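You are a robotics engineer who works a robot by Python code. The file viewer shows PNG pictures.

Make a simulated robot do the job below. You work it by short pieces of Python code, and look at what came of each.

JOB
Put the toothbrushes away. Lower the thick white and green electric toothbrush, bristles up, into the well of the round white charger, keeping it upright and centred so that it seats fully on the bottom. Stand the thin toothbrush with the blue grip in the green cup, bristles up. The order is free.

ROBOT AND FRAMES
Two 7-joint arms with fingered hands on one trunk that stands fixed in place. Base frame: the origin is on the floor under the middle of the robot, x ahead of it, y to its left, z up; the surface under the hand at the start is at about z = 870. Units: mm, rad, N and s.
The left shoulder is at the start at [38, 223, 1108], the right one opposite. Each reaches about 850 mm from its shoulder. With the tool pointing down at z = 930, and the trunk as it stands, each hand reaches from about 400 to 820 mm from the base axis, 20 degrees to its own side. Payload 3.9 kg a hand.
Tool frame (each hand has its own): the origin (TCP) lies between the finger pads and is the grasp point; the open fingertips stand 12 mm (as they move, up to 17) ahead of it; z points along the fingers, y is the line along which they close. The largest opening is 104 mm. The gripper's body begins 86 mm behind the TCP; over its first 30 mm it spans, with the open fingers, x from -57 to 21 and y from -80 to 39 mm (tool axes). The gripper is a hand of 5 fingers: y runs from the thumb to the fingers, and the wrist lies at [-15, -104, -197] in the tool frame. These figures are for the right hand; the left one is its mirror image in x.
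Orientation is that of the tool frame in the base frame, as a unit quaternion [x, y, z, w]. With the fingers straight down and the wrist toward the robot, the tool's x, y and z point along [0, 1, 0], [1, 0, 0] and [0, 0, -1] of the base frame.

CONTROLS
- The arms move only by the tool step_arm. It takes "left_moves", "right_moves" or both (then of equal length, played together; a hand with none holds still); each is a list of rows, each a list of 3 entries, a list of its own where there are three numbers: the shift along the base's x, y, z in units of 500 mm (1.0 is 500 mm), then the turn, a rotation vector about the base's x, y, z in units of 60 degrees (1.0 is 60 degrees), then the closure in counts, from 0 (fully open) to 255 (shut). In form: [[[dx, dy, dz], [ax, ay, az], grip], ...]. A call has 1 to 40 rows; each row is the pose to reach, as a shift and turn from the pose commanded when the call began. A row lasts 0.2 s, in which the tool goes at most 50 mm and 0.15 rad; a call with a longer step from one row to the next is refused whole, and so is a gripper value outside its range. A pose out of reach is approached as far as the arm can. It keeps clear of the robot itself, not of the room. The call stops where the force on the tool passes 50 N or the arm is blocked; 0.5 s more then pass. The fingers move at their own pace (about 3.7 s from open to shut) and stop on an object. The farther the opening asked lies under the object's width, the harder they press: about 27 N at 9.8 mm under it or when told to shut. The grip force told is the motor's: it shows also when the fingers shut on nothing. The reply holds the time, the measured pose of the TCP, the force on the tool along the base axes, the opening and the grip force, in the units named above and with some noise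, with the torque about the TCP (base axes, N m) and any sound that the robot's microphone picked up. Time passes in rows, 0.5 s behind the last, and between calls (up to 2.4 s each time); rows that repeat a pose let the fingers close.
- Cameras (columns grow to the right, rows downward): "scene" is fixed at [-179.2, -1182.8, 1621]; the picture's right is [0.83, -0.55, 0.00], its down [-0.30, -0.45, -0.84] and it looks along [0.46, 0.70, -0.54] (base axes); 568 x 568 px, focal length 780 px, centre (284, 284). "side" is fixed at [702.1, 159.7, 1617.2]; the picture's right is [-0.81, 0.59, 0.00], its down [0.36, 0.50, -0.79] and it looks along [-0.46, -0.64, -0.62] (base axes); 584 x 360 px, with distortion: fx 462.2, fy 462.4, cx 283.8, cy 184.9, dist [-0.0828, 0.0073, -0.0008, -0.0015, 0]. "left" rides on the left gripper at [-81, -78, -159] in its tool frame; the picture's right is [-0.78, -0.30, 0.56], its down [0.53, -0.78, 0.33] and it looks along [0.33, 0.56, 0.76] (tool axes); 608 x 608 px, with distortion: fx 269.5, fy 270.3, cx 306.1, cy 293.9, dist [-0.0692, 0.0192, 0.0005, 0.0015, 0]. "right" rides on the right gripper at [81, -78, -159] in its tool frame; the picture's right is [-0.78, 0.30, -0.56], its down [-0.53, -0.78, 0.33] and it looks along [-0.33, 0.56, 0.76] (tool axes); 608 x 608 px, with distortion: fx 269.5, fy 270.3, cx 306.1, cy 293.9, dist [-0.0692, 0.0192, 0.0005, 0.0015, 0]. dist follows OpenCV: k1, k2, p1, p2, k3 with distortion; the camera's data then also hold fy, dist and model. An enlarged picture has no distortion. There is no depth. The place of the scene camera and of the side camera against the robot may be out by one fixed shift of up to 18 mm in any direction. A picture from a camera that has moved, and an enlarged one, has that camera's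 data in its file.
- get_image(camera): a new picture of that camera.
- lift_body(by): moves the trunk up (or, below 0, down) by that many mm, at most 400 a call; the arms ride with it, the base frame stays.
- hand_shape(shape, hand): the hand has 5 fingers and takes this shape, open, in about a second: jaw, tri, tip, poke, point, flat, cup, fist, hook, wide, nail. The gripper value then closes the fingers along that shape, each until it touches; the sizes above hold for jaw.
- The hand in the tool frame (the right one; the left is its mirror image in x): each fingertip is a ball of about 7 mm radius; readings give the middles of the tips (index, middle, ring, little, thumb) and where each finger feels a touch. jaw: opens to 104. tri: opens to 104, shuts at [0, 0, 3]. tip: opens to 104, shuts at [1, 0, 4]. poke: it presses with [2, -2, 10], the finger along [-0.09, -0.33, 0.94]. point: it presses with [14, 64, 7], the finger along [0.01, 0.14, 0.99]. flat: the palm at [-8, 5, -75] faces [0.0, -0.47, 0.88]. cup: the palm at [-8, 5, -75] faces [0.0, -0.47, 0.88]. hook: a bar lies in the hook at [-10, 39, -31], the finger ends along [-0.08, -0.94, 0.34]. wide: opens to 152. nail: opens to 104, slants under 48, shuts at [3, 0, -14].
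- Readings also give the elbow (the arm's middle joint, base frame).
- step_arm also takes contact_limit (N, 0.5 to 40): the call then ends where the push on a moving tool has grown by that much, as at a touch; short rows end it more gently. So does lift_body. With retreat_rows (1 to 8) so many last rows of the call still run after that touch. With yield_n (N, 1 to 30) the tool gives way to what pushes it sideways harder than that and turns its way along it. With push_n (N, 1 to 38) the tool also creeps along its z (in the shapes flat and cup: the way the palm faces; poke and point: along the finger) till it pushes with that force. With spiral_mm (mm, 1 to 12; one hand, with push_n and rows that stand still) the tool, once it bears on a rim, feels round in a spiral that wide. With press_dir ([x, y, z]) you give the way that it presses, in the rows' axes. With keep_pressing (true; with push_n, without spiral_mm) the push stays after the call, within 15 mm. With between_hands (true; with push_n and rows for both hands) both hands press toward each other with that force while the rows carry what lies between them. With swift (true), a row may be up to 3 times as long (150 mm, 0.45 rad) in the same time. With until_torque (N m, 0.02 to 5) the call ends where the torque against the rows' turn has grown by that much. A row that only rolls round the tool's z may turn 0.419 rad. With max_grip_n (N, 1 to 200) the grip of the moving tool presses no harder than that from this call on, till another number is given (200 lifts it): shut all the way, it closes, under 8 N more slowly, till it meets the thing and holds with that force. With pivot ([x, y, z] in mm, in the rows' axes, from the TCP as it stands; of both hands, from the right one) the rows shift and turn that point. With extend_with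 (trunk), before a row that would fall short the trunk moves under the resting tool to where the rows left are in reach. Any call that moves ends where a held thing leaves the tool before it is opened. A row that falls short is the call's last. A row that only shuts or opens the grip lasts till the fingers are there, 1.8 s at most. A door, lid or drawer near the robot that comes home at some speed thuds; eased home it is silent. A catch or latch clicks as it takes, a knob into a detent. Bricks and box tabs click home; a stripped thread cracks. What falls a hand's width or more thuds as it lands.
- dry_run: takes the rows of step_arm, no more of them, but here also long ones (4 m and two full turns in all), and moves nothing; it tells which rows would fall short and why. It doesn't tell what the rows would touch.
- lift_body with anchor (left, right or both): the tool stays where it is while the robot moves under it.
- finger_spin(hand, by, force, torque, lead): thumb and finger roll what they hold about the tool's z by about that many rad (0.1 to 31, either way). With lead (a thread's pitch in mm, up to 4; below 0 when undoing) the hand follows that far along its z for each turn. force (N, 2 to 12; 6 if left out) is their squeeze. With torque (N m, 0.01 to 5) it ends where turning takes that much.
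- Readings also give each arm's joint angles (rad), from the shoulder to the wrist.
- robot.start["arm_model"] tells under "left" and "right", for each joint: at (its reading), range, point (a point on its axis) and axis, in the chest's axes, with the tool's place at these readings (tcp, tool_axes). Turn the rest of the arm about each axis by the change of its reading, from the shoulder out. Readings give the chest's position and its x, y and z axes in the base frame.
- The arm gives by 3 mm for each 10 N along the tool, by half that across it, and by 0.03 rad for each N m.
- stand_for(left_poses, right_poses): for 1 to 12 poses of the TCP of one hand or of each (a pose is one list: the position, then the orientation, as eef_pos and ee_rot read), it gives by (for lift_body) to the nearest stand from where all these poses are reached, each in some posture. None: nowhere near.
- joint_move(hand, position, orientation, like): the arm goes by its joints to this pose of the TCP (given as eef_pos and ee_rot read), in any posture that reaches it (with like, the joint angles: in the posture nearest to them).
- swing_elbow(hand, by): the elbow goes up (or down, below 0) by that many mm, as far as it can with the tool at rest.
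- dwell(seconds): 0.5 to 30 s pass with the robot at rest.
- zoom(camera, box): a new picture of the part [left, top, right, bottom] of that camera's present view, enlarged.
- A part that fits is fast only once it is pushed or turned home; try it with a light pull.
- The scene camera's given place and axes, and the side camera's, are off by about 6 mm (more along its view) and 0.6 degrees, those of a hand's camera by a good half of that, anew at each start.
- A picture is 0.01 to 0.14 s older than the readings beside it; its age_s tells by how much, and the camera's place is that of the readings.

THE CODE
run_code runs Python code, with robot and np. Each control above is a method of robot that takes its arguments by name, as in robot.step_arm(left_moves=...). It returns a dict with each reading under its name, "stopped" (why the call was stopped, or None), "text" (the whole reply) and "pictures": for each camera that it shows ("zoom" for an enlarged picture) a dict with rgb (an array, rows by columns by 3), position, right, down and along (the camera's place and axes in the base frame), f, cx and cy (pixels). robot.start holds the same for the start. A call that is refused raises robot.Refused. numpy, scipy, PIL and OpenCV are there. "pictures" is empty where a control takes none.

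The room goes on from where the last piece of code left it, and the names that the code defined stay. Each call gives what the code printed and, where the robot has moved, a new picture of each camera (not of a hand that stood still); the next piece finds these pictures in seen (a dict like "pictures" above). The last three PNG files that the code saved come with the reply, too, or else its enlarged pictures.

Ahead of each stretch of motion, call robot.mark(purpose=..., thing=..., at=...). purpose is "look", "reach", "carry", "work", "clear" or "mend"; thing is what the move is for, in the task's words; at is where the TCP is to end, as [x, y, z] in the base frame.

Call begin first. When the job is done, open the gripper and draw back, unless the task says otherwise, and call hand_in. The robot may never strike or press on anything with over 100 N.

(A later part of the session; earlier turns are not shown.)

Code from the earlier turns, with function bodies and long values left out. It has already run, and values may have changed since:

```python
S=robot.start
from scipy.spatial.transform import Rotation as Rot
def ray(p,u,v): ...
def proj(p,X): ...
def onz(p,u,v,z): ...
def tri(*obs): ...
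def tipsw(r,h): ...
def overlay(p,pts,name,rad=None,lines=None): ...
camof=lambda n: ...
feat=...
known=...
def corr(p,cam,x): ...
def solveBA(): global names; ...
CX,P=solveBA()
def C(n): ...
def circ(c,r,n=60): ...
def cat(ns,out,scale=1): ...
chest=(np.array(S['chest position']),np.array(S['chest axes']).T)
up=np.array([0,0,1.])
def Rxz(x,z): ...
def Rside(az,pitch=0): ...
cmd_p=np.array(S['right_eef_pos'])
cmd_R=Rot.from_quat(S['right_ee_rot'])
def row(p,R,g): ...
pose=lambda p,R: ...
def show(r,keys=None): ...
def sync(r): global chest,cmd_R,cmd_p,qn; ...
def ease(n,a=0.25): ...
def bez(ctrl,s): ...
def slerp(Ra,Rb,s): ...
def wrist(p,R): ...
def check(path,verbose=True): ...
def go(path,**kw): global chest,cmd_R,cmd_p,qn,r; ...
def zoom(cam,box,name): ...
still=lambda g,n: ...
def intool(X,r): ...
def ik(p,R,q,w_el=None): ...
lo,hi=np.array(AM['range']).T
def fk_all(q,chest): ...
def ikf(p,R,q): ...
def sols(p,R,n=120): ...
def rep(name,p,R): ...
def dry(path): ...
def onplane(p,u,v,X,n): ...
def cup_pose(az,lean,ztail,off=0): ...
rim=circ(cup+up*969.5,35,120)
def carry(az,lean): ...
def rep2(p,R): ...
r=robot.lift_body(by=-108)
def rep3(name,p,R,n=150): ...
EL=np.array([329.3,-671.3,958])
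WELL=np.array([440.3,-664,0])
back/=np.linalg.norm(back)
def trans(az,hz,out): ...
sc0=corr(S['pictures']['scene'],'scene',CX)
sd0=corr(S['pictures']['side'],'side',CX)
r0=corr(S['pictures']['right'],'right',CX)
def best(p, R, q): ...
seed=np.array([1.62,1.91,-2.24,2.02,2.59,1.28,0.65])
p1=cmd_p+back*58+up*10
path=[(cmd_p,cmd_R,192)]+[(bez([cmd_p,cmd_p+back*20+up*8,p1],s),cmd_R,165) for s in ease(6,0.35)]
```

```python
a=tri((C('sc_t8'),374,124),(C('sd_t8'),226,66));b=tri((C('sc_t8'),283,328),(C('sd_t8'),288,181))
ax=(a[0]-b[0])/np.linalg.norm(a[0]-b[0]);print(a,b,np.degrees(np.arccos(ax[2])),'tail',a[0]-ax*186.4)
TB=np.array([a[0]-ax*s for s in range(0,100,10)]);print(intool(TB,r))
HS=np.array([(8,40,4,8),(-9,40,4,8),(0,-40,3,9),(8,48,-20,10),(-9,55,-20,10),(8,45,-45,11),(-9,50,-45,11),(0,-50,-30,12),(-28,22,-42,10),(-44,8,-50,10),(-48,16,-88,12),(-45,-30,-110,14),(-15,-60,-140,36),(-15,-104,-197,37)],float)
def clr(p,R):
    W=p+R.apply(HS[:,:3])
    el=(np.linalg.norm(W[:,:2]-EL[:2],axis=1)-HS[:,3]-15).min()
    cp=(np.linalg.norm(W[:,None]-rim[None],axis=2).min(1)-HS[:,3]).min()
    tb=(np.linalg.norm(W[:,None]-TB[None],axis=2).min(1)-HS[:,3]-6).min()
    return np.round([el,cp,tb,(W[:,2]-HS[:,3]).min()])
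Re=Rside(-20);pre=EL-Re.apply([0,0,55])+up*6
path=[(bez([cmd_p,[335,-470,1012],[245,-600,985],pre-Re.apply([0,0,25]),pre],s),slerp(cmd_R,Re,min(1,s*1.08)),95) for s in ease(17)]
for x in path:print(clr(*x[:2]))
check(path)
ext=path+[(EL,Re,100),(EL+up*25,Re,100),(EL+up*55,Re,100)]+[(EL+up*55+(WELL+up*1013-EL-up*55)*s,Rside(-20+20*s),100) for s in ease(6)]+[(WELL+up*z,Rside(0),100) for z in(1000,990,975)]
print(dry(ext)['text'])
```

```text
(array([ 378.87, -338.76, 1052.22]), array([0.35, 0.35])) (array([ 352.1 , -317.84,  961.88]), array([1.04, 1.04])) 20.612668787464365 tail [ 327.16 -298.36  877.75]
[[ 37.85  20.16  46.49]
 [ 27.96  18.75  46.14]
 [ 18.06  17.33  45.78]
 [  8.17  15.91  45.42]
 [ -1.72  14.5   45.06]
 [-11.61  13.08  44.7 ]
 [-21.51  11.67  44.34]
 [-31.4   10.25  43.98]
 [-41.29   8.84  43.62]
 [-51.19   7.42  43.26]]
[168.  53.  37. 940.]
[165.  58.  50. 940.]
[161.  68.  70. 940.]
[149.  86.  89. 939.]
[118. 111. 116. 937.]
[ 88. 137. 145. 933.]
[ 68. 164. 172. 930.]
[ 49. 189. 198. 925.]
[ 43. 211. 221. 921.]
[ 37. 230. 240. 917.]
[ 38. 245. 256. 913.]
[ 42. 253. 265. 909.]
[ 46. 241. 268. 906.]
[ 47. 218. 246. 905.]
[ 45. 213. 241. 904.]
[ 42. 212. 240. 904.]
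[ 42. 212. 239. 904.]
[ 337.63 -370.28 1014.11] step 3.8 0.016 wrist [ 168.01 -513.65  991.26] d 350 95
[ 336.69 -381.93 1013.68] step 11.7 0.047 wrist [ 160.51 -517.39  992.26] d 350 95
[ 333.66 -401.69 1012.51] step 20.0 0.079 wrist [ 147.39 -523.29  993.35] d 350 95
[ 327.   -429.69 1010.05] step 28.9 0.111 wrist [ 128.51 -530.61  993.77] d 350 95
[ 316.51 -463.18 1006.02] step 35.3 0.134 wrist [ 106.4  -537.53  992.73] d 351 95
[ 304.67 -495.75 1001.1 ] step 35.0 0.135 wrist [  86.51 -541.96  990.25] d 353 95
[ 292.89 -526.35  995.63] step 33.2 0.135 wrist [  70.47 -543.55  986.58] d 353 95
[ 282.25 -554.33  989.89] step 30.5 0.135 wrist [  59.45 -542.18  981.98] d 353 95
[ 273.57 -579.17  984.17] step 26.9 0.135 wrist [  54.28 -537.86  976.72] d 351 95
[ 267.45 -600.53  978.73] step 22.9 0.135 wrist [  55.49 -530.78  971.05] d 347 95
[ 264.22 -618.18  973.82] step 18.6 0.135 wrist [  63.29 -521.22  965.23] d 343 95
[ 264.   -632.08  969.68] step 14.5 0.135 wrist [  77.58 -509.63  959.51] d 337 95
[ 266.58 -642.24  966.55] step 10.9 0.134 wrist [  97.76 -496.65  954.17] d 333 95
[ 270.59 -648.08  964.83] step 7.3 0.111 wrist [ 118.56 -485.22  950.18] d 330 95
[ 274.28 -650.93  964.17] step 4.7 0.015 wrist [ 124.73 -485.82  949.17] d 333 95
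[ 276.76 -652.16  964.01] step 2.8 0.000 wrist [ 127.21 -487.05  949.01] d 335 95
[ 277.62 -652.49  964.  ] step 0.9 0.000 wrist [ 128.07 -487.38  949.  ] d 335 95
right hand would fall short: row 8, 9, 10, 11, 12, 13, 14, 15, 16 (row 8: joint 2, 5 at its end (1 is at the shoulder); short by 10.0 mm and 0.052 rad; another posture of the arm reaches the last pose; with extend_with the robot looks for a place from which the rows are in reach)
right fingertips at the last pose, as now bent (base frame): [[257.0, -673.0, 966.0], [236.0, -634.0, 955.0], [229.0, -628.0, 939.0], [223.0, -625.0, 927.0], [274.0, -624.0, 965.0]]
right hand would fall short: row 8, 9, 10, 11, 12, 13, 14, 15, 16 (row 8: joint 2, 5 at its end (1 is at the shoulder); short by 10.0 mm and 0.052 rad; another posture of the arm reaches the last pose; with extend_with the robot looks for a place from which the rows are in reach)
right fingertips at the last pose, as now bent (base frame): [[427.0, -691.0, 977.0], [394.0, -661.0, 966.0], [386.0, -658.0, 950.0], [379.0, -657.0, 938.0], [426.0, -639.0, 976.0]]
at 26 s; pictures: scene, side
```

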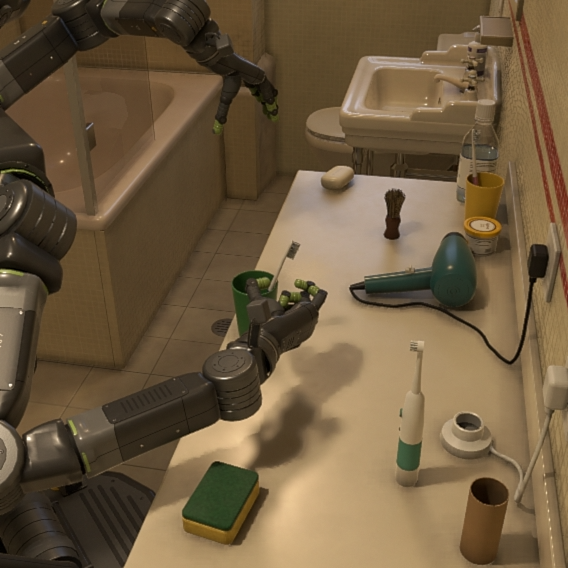

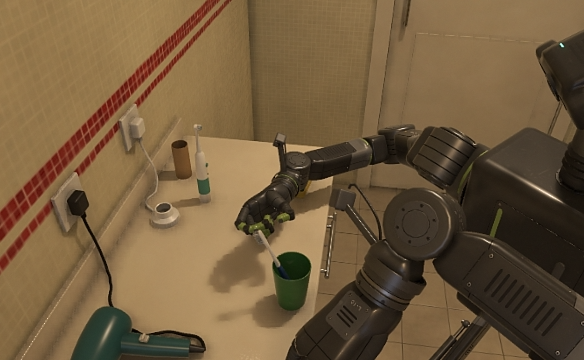

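```python
pre=EL-Re.apply([0,0,60])+up*17
qt,pts,J,e=ikf(pre,Re,np.array([2.3,2.4,-2.3,2.15,2.55,0.85,0.2]));print(qt,pts[3],e)
f0=fk_all(qn,chest);dp=cmd_p-f0[0];dR=cmd_R*Rot.from_matrix(f0[1]).inv();print(dp,dR.magnitude())
path=[]
for s in ease(16):
    w=np.array([min(1,s*1.35)]*4+[s]*3);w[:4]=1-(1-s)**1.7
    tp,TR,pts,_=fk_all(qn+(qt-qn)*w,chest)
    path.append((tp+dp*(1-s),Rot.from_rotvec(dR.as_rotvec()*(1-s))*Rot.from_matrix(TR),105))
path[-1]=(pre,Re,105)
for x in path:print(clr(*x[:2]))
check(path)
ext=path+[((pre+EL)/2,Re,100),(EL,Re,100),(EL+up*25,Re,100),(EL+up*55,Re,100)]+[(EL+up*55+(WELL+up*1013-EL-up*55)*s,Rside(-20+20*s),100) for s in ease(6)]+[(WELL+up*z,Rside(0),100) for z in(1000,990,975)]
print(dry(ext)['text'])
```

```text
[ 2.18  2.47 -2.35  2.18  2.5   0.9   0.1 ] [-174.22 -439.65  994.23] 0.0006036051406428922
[-0.74 -0.13 -1.45] 0.0023226010463929156
[169.  52.  36. 939.]
[168.  51.  45. 937.]
[166.  52.  48. 934.]
[163.  58.  52. 930.]
[150.  70.  65. 925.]
[129.  88.  83. 921.]
[103. 109. 105. 917.]
[ 76. 131. 129. 914.]
[ 52. 154. 155. 912.]
[ 30. 175. 180. 911.]
[ 11. 196. 203. 911.]
[  5. 213. 225. 911.]
[ 14. 213. 241. 912.]
[ 31. 214. 241. 914.]
[ 42. 214. 241. 915.]
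[ 46. 214. 241. 915.]
[ 339.34 -368.73 1013.56] step 2.8 0.016 wrist [ 169.65 -511.94  990.18] d 350 105
[ 343.77 -375.81 1011.62] step 8.6 0.049 wrist [ 167.34 -510.61  988.18] d 349 105
[ 350.34 -388.36 1008.3 ] step 14.5 0.081 wrist [ 163.56 -508.44  985.03] d 347 105
[ 357.7  -407.34 1003.54] step 20.9 0.115 wrist [ 158.44 -505.53  981.01] d 344 105
[ 363.29 -430.74  998.06] step 24.7 0.131 wrist [ 152.88 -502.37  976.94] d 341 105
[ 365.71 -455.55  992.72] step 25.5 0.132 wrist [ 147.65 -499.42  973.38] d 339 105
[ 364.86 -481.33  987.7 ] step 26.3 0.133 wrist [ 142.8  -496.68  970.29] d 336 105
[ 360.7  -507.62  983.18] step 27.0 0.133 wrist [ 138.37 -494.19  967.65] d 334 105
[ 353.25 -533.94  979.34] step 27.6 0.133 wrist [ 134.41 -491.94  965.42] d 332 105
[ 342.62 -559.83  976.32] step 28.2 0.134 wrist [ 130.94 -489.98  963.59] d 331 105
[ 328.98 -584.85  974.27] step 28.6 0.134 wrist [ 128.02 -488.32  962.12] d 329 105
[ 312.58 -608.57  973.3 ] step 28.9 0.134 wrist [ 125.71 -486.99  961.03] d 328 105
[ 296.22 -627.96  973.41] step 25.4 0.117 wrist [ 124.26 -486.15  960.38] d 327 105
[ 283.56 -640.91  974.1 ] step 18.1 0.084 wrist [ 123.61 -485.76  960.12] d 327 105
[ 275.65 -648.3   974.8 ] step 10.8 0.050 wrist [ 123.42 -485.64  960.06] d 327 105
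[ 272.92 -650.78  975.  ] step 3.7 0.017 wrist [ 123.37 -485.67  960.  ] d 327 105
every row is in reach
right fingertips at the last pose, as now bent (base frame): [[252.0, -671.0, 977.0], [231.0, -632.0, 966.0], [225.0, -626.0, 950.0], [218.0, -623.0, 938.0], [269.0, -622.0, 976.0]]
every row is in reach
right fingertips at the last pose, as now bent (base frame): [[427.0, -691.0, 977.0], [394.0, -661.0, 966.0], [386.0, -658.0, 950.0], [379.0, -657.0, 938.0], [426.0, -639.0, 976.0]]
at 26 s; pictures: scene, side
```

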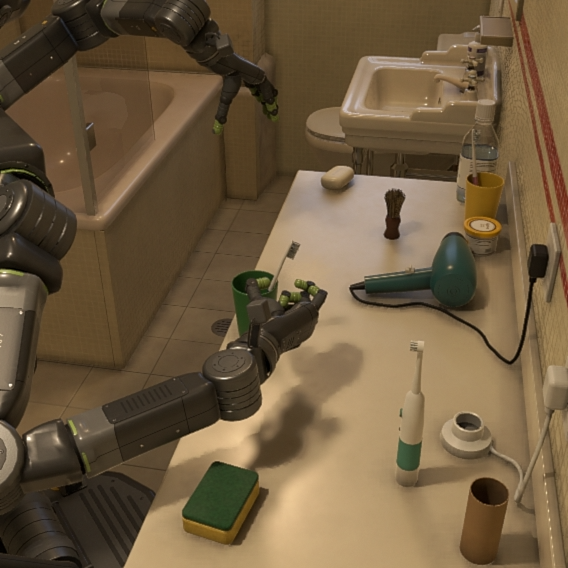

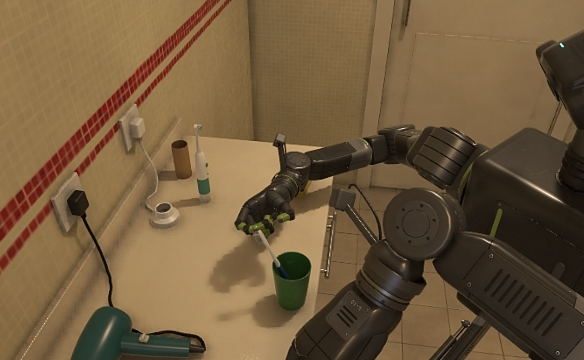

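```python
pre=np.array([262,-628,985.])
qt,pts,J,e=ikf(pre,Re,np.array([2.18,2.42,-2.38,2.25,2.55,0.95,0.15]));print(qt,pts[3],e)
path=[]
for s in ease(16):
    w=np.array([s]*7);w[:4]=1-(1-s)**2
    tp,TR,pts,_=fk_all(qn+(qt-qn)*w,chest)
    path.append((tp+dp*(1-s),Rot.from_rotvec(dR.as_rotvec()*(1-s))*Rot.from_matrix(TR),110))
path[-1]=(pre,Re,110)
for x in path:print(clr(*x[:2]))
check(path)
ext=path+[((pre+EL)/2,Re,100),(EL,Re,100),(EL+up*25,Re,100),(EL+up*55,Re,100)]+[(EL+up*55+(WELL+up*1013-EL-up*55)*s,Rside(-20+20*s),100) for s in ease(6)]+[(WELL+up*z,Rside(0),100) for z in(1000,990,975)]
print(dry(ext)['text'])
```

```text
[ 2.11  2.48 -2.34  2.28  2.5   0.96  0.11] [-186.93 -435.82 1008.46] 4.810273253214079e-05
[170.  51.  35. 939.]
[171.  50.  42. 936.]
[172.  49.  48. 933.]
[173.  51.  49. 928.]
[165.  58.  56. 924.]
[145.  72.  70. 920.]
[121.  89.  89. 918.]
[ 98. 110. 110. 916.]
[ 76. 132. 134. 915.]
[ 55. 154. 158. 916.]
[ 38. 175. 184. 917.]
[ 30. 197. 206. 919.]
[ 32. 208. 226. 921.]
[ 42. 208. 238. 923.]
[ 51. 208. 238. 925.]
[ 54. 208. 238. 925.]
[ 338.89 -368.04 1013.41] step 2.1 0.015 wrist [ 169.28 -511.37  990.14] d 349 110
[ 342.03 -373.09 1011.05] step 6.4 0.047 wrist [ 165.91 -508.37  988.07] d 346 110
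[ 346.67 -382.43 1007.2 ] step 11.1 0.078 wrist [ 160.45 -503.6   984.99] d 342 110
[ 351.75 -397.31 1002.03] step 16.6 0.111 wrist [ 153.22 -497.34  981.36] d 335 110
[ 355.35 -416.62  996.53] step 20.4 0.128 wrist [ 145.58 -490.83  978.07] d 329 110
[ 356.36 -438.03  991.6 ] step 22.0 0.130 wrist [ 138.68 -484.99  975.55] d 323 110
[ 354.6  -461.1   987.36] step 23.5 0.131 wrist [ 132.54 -479.84  973.67] d 318 110
[ 349.95 -485.36  983.96] step 24.9 0.133 wrist [ 127.21 -475.37  972.29] d 313 110
[ 342.33 -510.34  981.51] step 26.2 0.134 wrist [ 122.68 -471.58  971.32] d 309 110
[ 331.75 -535.51  980.08] step 27.3 0.135 wrist [ 118.99 -468.47  970.66] d 306 110
[ 318.26 -560.36  979.73] step 28.3 0.136 wrist [ 116.11 -466.05  970.25] d 304 110
[ 302.01 -584.39  980.47] step 29.0 0.137 wrist [ 114.07 -464.31  970.03] d 302 110
[ 285.66 -604.34  981.97] step 25.8 0.121 wrist [ 112.95 -463.35  969.95] d 301 110
[ 272.86 -617.79  983.51] step 18.6 0.086 wrist [ 112.55 -462.99  969.96] d 300 110
[ 264.77 -625.49  984.6 ] step 11.2 0.052 wrist [ 112.46 -462.9   969.99] d 300 110
[ 262. -628.  985.] step 3.8 0.017 wrist [ 112.45 -462.89  970.  ] d 300 110
every row is in reach
right fingertips at the last pose, as now bent (base frame): [[241.0, -649.0, 987.0], [220.0, -609.0, 976.0], [214.0, -604.0, 960.0], [208.0, -600.0, 948.0], [258.0, -600.0, 986.0]]
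every row is in reach
right fingertips at the last pose, as now bent (base frame): [[427.0, -691.0, 977.0], [394.0, -661.0, 966.0], [386.0, -658.0, 950.0], [379.0, -657.0, 938.0], [426.0, -639.0, 976.0]]
at 26 s; pictures: scene, side
```

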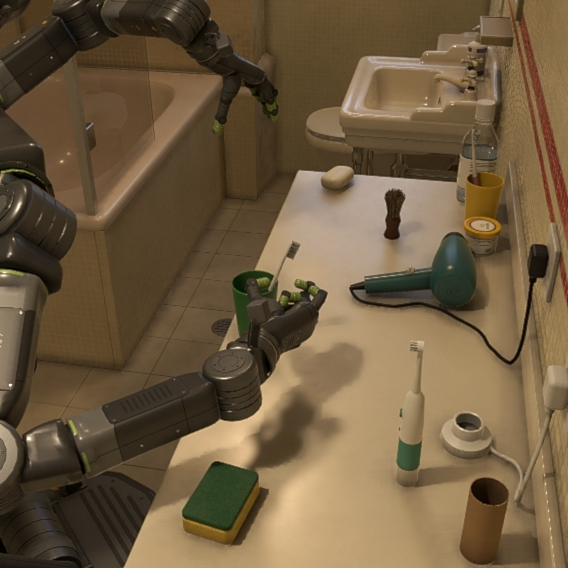

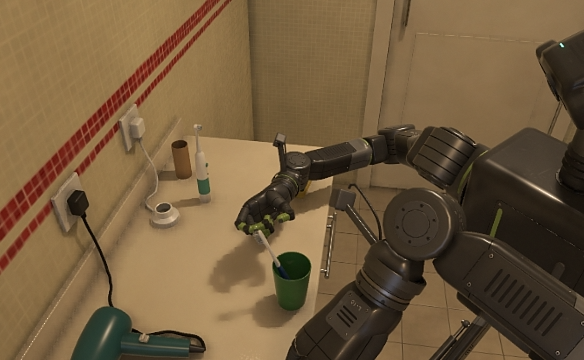

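```python
robot.mark(purpose='reach',thing='thick white and green electric toothbrush',at=[329,-671,956])
r=robot.hand_shape(shape='tri',hand='right');print(r['right_fingertips'],r['right_eef_pos'])
go(path)
zoom('scene',[330,325,510,505],'sc_e1')
zoom('side',[135,115,275,235],'sd_e1')
```

```text
[[8.0, 57.0, 2.1], [-9.4, 52.2, 4.0], [-25.9, -7.0, -55.4], [-36.3, -7.5, -62.6], [1.6, -57.8, 2.0]] [339.0, -367.3, 1012.6]
t: 30.8
right_eef_pos: [262.0, -629.3, 984.0]
right_ee_rot: [0.698, -0.123, 0.695, 0.123]
right_contact_force: [0.1, -0.2, -1.3]
right_wrist_torque: [-0.02, 0.02, 0.03]
right_grip_width: 59.0
right_grip_force: 0.1
right_shape: tri
right_fingertips: [[9.0, 36.0, 3.9], [-7.3, 37.6, 4.0], [-25.9, -7.0, -55.4], [-35.5, -7.9, -61.5], [-0.3, -37.1, 3.2]]
right_joint angles: [1.843, 2.297, -2.306, 2.278, 2.48, 1.138, 0.365]
right_elbow: [-166.9, -478.5, 1080.1]
right joints allow a turn about the tool's z of: [0.349, -6.283]
trunk travel left (down, up): [-249.0, 142.0]
chest position: [-10.2, -2.3, 1136.2]
chest axes: [[0.9975, 0.0001, -0.071], [0.0, 1.0, 0.002], [0.071, -0.002, 0.9975]]
stopped: None
at 31 s; pictures: scene, right, side, sc_e1.png, sd_e1.png
```

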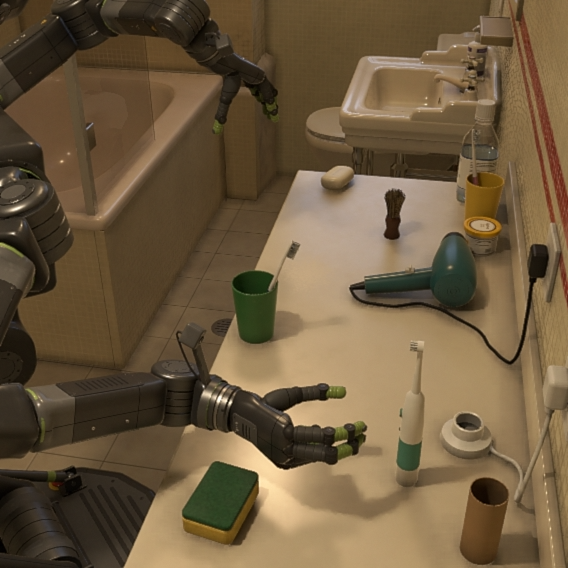

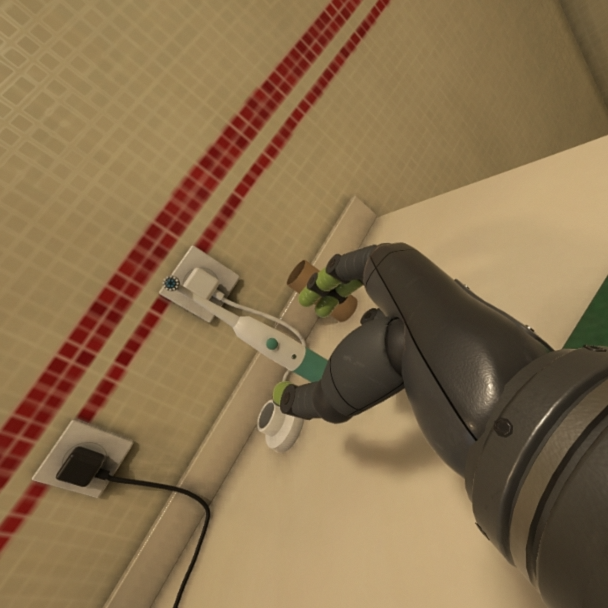

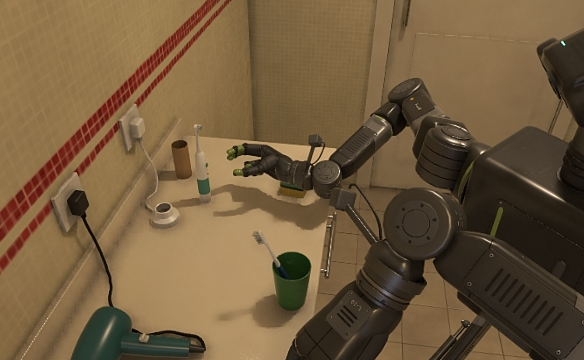

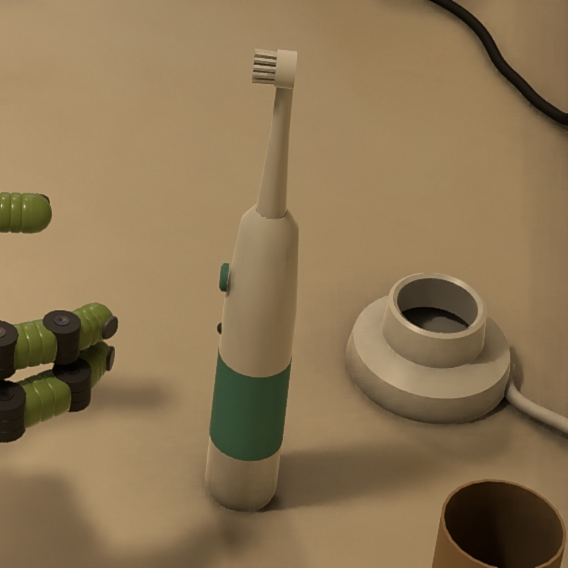

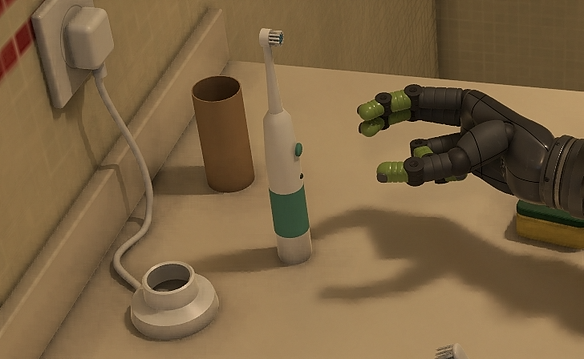

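```python
T4=tipsw(r,'right')[[0,1,4]];print(T4)
zoom('right',[150,250,360,460],'r_e1')
L=[circ([440.3,-664,910],16),circ([329.3,-671.3,873],13.5),circ([329.3,-671.3,903],14.3),circ([329.3,-671.3,948],14.5),[[329.3,-671.3,871],[329.3,-671.3,1090]]]
overlay(C('sc_e1'),T4,'a',7,L);overlay(C('sd_e1'),T4,'b',7,L);overlay(C('r_e1'),np.vstack([T4,P['button'],P['led']]),'c1',None,L)
cat(['a','b'],'o1',1.5);cat(['r_e1','c1'],'o2',1.5)
```

```text
[[ 253.37 -664.46  993.01]
 [ 252.85 -665.99  976.71]
 [ 277.71 -595.54  983.66]]
at 31 s; pictures: c1.png, o1.png, o2.png
```

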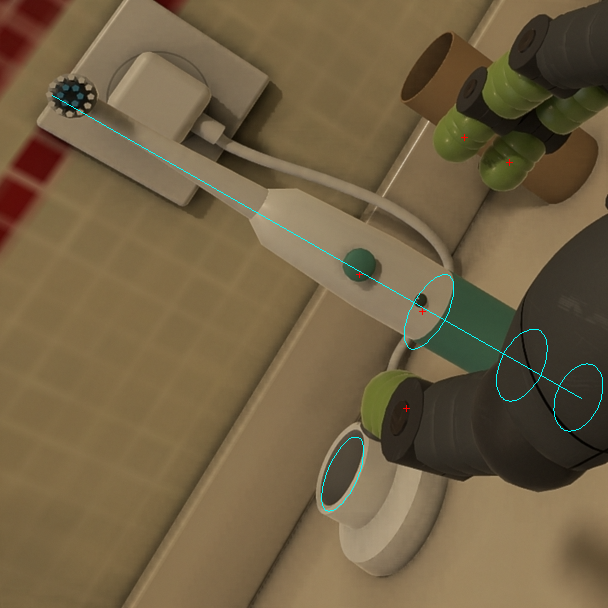

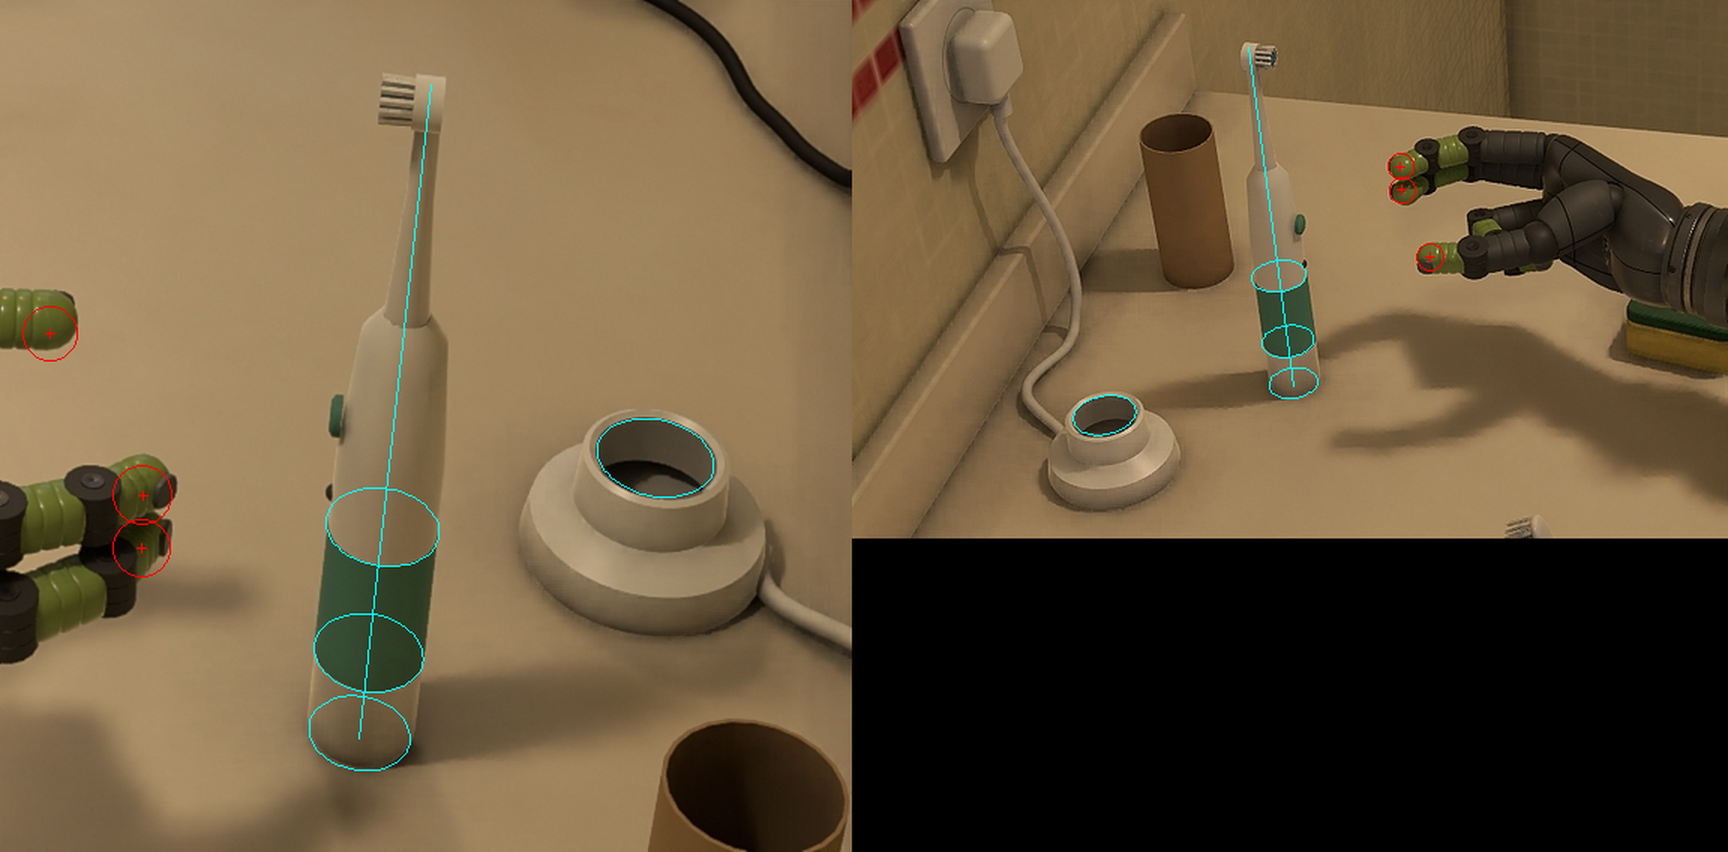

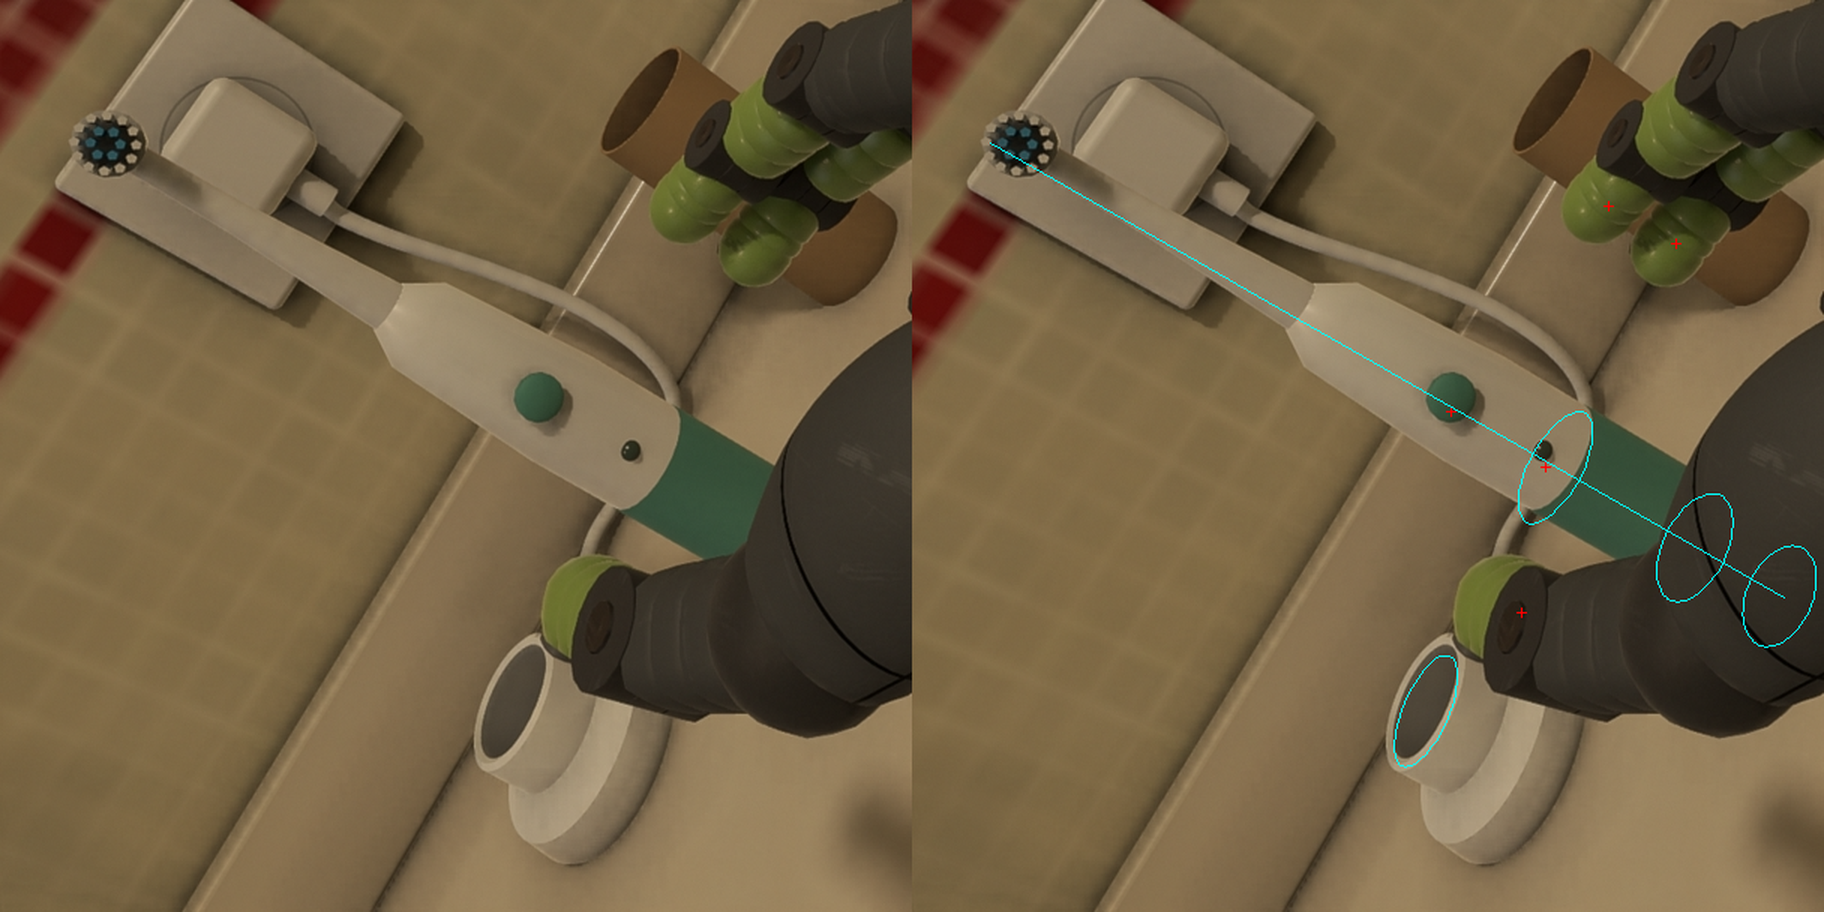

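```python
feat['button']+=[('r_e1',359.5,264.5)];feat['led']+=[('r_e1',420.5,300.5)];feat['neckb']+=[('r_e1',258.5,203.5)];feat['well']+=[('r_e1',342,467.5)];feat['elhead']+=[('r_e1',74,97)]
known+=[('sc_e1',T4[2],31.5,214),('sc_e1',T4[0],95,324),('sd_e1',T4[2],386,171.5),('sd_e1',T4[0],367.5,112),('sd_e1',T4[1],368,127),('r_e1',T4[0],458,137),('r_e1',T4[1],504,166)]
CXold=CX.copy()
CX,P=solveBA()
for z in (880,950,1000):pass
print('axis',tri((C('sc_e1'),255,352),(C('sd_e1'),286.5,184),(C('r_e1'),434,305.5)))
```

```text
cost 42.27746403879545 157
[-8.57  6.23 -3.63]
[[ 0.43  0.46 -3.95  0.13 -0.04  0.24]
 [ 1.45  1.43 -1.91  0.42 -0.08 -0.04]
 [-1.36  0.14 -0.83 -0.1   0.17 -0.02]
 [ 0.44 -1.51 -0.13  0.    0.12  0.  ]]
cup [ 337.22 -297.61  970.56] [0.71 0.63 1.  ]
bn [ 233.81 -431.24  878.26] [0.54 0.54 0.94]
bt [ 249.81 -499.05  879.6 ] [0.54 0.58 0.86]
headtip [ 211.96 -340.6   873.52] [0.59 0.54 1.09]
button [ 318.29 -663.49  983.56] [0.59 0.67 0.55]
led [ 318.46 -663.42  957.47] [0.61 0.69 0.6 ]
neckb [ 328.6  -673.78 1019.14] [0.59 0.66 0.5 ]
elhead [ 328.5  -673.85 1084.82] [0.68 0.68 0.53]
well [ 440.4  -665.66  909.42] [1.   0.76 0.81]
tail [ 256.81 -522.88  877.61] [0.61 0.68 0.9 ]
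jar [ 831.61 -305.08  927.65] [2.51 1.15 1.74]
cord [ 534.76 -289.51  888.17] [1.38 0.88 1.58]
switch [ 616.74 -346.1   929.61] [1.56 0.89 1.42]
dryback [ 640.07 -428.88  916.24] [1.76 0.99 1.5 ]
shave [ 727.22 -173.14  920.08] [2.36 1.33 1.95]
[-0.1  0.5  1.   0.   0.6 -0.5  0.9  0.3  0.4 -0.9 -1.1 -0.3  2.   0.4  1.6 -1.8 -2.2 -0.6 -1.8 -1.  -0.8  1.7  1.7  0.9  0.2 -0.  -0.3  0.1 -0.3
  0.4 -0.2  0.1  0.  -0.3 -0.4  0.4  0.3  0.2  0.3  0.2 -0.3 -0.6 -0.9 -0.5  0.9  0.4  1.   1.2  0.2  0.6  0.4  0.7 -0.6 -0.1 -0.2 -0.1 -0.3  0.6
 -0.  -0.4 -0.7  0.  -1.   0.   0.1 -0.   1.  -0.8  0.6  1.1  0.9 -1.5  0.4  1.4 -0.3  1.1 -1.3  1.9 -0.6 -0.9 -0.4 -1.8 -0.1  0.1  0.1 -0.1  0.5
 -0.2 -1.   0.   0.4 -0.4 -0.9 -0.5 -0.4 -0.3 -0.2 -0.2  0.1  0.2  0.3  0.3 -0.1  0.2 -0.1  0.5  0.2  0.1  0.2 -1.7 -1.8  0.3 -1.  -0.7 -0.7 -0.1
  0.1  1.3 -0.5  0.5 -0.1  0.3 -0.2  0.2 -0.1  0.3  1.  -0.2  0.6 -1.1]
axis (array([ 327.89, -673.35,  946.98]), array([1.17, 0.81, 1.22]))
at 31 s; pictures: none, as the robot has not moved
```

```python
EL=np.array([328.4,-673.7,955.]);WELL=np.array([440.4,-665.7,0])
G=EL-Re.apply([0,0,2.5])
path=[(bez([cmd_p,G-Re.apply([0,0,55])+up*8,G-Re.apply([0,0,25]),G],s),Re,110 if s<0.8 else 140) for s in ease(8)]
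for x in path:print(clr(*x[:2]))
if check(path): go(path)
zoom('scene',[330,325,510,505],'sc_e2')
zoom('side',[135,115,275,235],'sd_e2')
zoom('right',[220,250,400,430],'r_e2')
```

```text
[ 52. 208. 238. 922.]
[ 46. 209. 238. 915.]
[ 38. 209. 236. 907.]
[ 30. 206. 232. 902.]
[ 23. 203. 228. 898.]
[ 18. 199. 222. 896.]
[ 16. 196. 219. 895.]
[ 16. 195. 217. 895.]
[ 263.63 -631.17  982.32] step 4.5 0.000 wrist [ 114.08 -466.07  967.32] d 307 110
[ 269.41 -639.77  975.14] step 12.6 0.000 wrist [ 119.86 -474.66  960.14] d 319 110
[ 278.88 -649.3   967.44] step 15.5 0.000 wrist [ 129.33 -484.19  952.44] d 333 110
[ 289.85 -656.98  961.75] step 14.6 0.000 wrist [ 140.3  -491.87  946.75] d 346 110
[ 301.75 -663.2   957.89] step 14.0 0.000 wrist [ 152.2  -498.1   942.89] d 357 110
[ 314.01 -668.36  955.69] step 13.5 0.000 wrist [ 164.46 -503.26  940.69] d 366 140
[ 323.09 -671.77  955.04] step 9.7 0.000 wrist [ 173.54 -506.66  940.04] d 373 140
[ 326.05 -672.84  955.  ] step 3.2 0.000 wrist [ 176.5  -507.74  940.  ] d 375 140
every row is in reach
right fingertips at the last pose, as now bent (base frame): [[318.0, -709.0, 964.0], [318.0, -710.0, 947.0], [278.0, -648.0, 930.0], [272.0, -645.0, 919.0], [343.0, -640.0, 954.0]]
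t: 32.9
right_eef_pos: [327.2, -673.3, 953.7]
right_ee_rot: [0.697, -0.126, 0.695, 0.125]
right_contact_force: [0.3, 0.2, 0.1]
right_wrist_torque: [0.0, -0.04, 0.02]
right_grip_width: 45.7
right_grip_force: 0.0
right_shape: tri
right_fingertips: [[9.2, 30.0, 3.5], [-8.6, 30.2, 3.2], [-25.9, -7.0, -55.4], [-35.5, -7.9, -61.5], [0.1, -30.8, 3.3]]
right_joint angles: [2.014, 2.07, -2.435, 2.018, 2.539, 1.147, 0.428]
right_elbow: [-98.0, -516.3, 1064.8]
right joints allow a turn about the tool's z of: [0.349, -6.283]
trunk travel left (down, up): [-249.0, 142.0]
chest position: [-8.1, -2.2, 1132.4]
chest axes: [[0.9972, 0.0002, -0.0749], [0.0, 1.0, 0.0022], [0.0749, -0.0022, 0.9972]]
stopped: None
at 33 s; pictures: scene, right, side, sc_e2.png, sd_e2.png, r_e2.png
```

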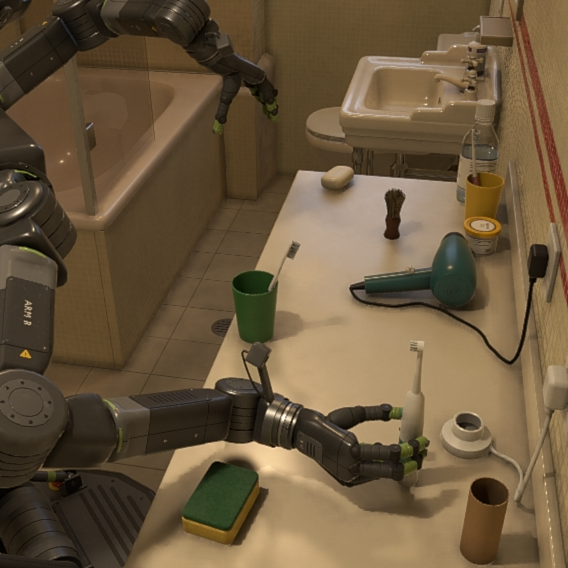

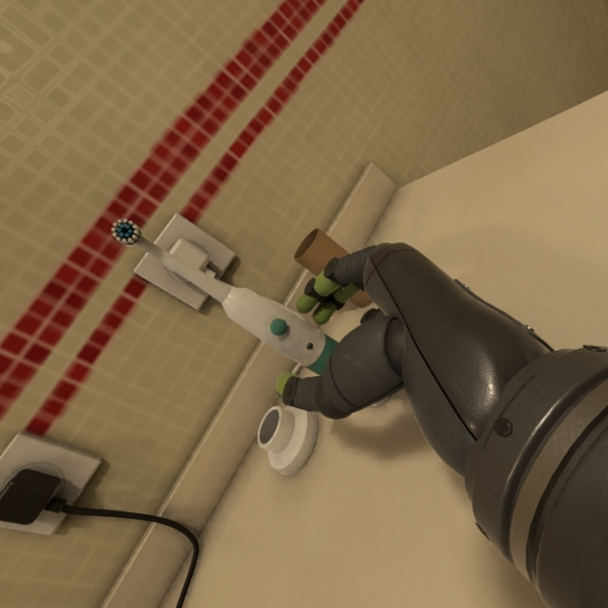

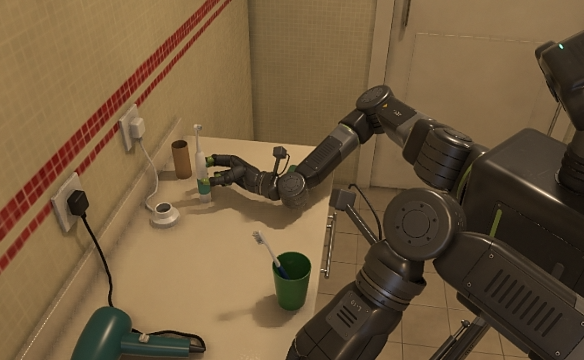

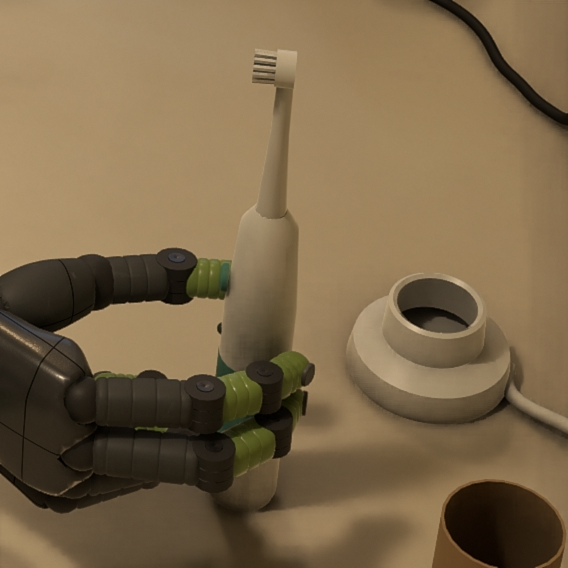

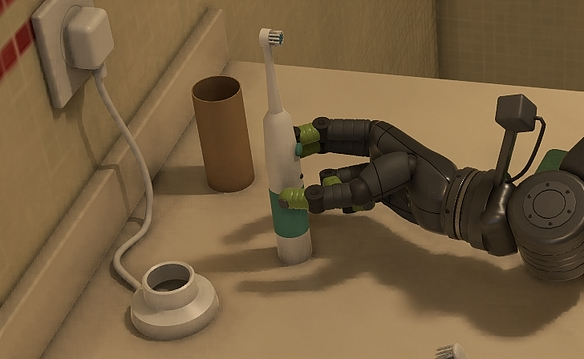

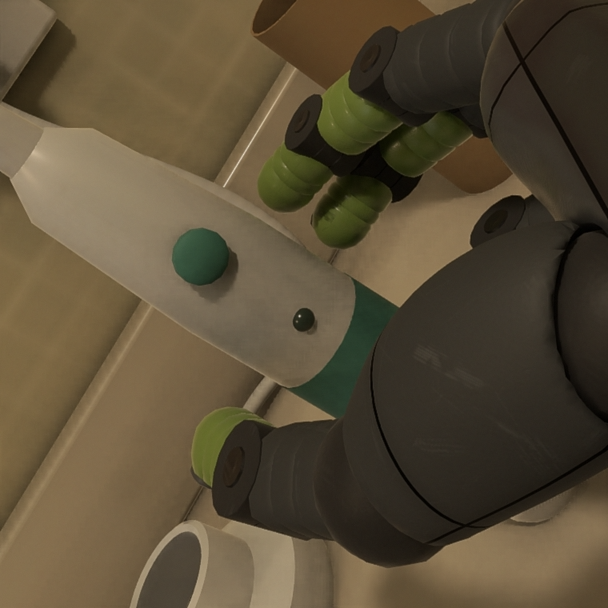

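```python
go(still(255,2),max_grip_n=12)
zoom('scene',[330,325,510,505],'sc_e3')
zoom('side',[135,115,275,235],'sd_e3')
zoom('right',[220,250,400,430],'r_e3')
```

```text
t: 34.9
right_eef_pos: [327.0, -673.3, 953.5]
right_ee_rot: [0.697, -0.126, 0.695, 0.125]
right_contact_force: [1.0, -0.3, 1.2]
right_mean force: [0.0, -0.1, 0.32]
right_wrist_torque: [0.01, -0.04, 0.0]
right_grip_width: 21.3
right_grip_force: 11.7
right_shape: tri
right_fingertips: [[7.5, 16.1, 4.2], [-9.6, 16.1, 4.3], [-25.2, -7.2, -63.0], [-35.5, -8.1, -68.3], [0.3, -21.1, 3.3]]
right_touch: [[8.4, 11.8, 3.8], [-8.4, 12.5, 2.9], -, -, [0.7, -16.6, 3.1]]
right_joint angles: [2.014, 2.07, -2.435, 2.018, 2.539, 1.145, 0.428]
right_elbow: [-98.0, -516.3, 1064.8]
right joints allow a turn about the tool's z of: [0.349, -6.283]
trunk travel left (down, up): [-249.0, 142.0]
chest position: [-8.1, -2.3, 1132.4]
chest axes: [[0.9972, 0.0002, -0.0748], [0.0, 1.0, 0.0023], [0.0748, -0.0023, 0.9972]]
stopped: None
at 35 s; pictures: scene, right, side, sc_e3.png, sd_e3.png, r_e3.png
```

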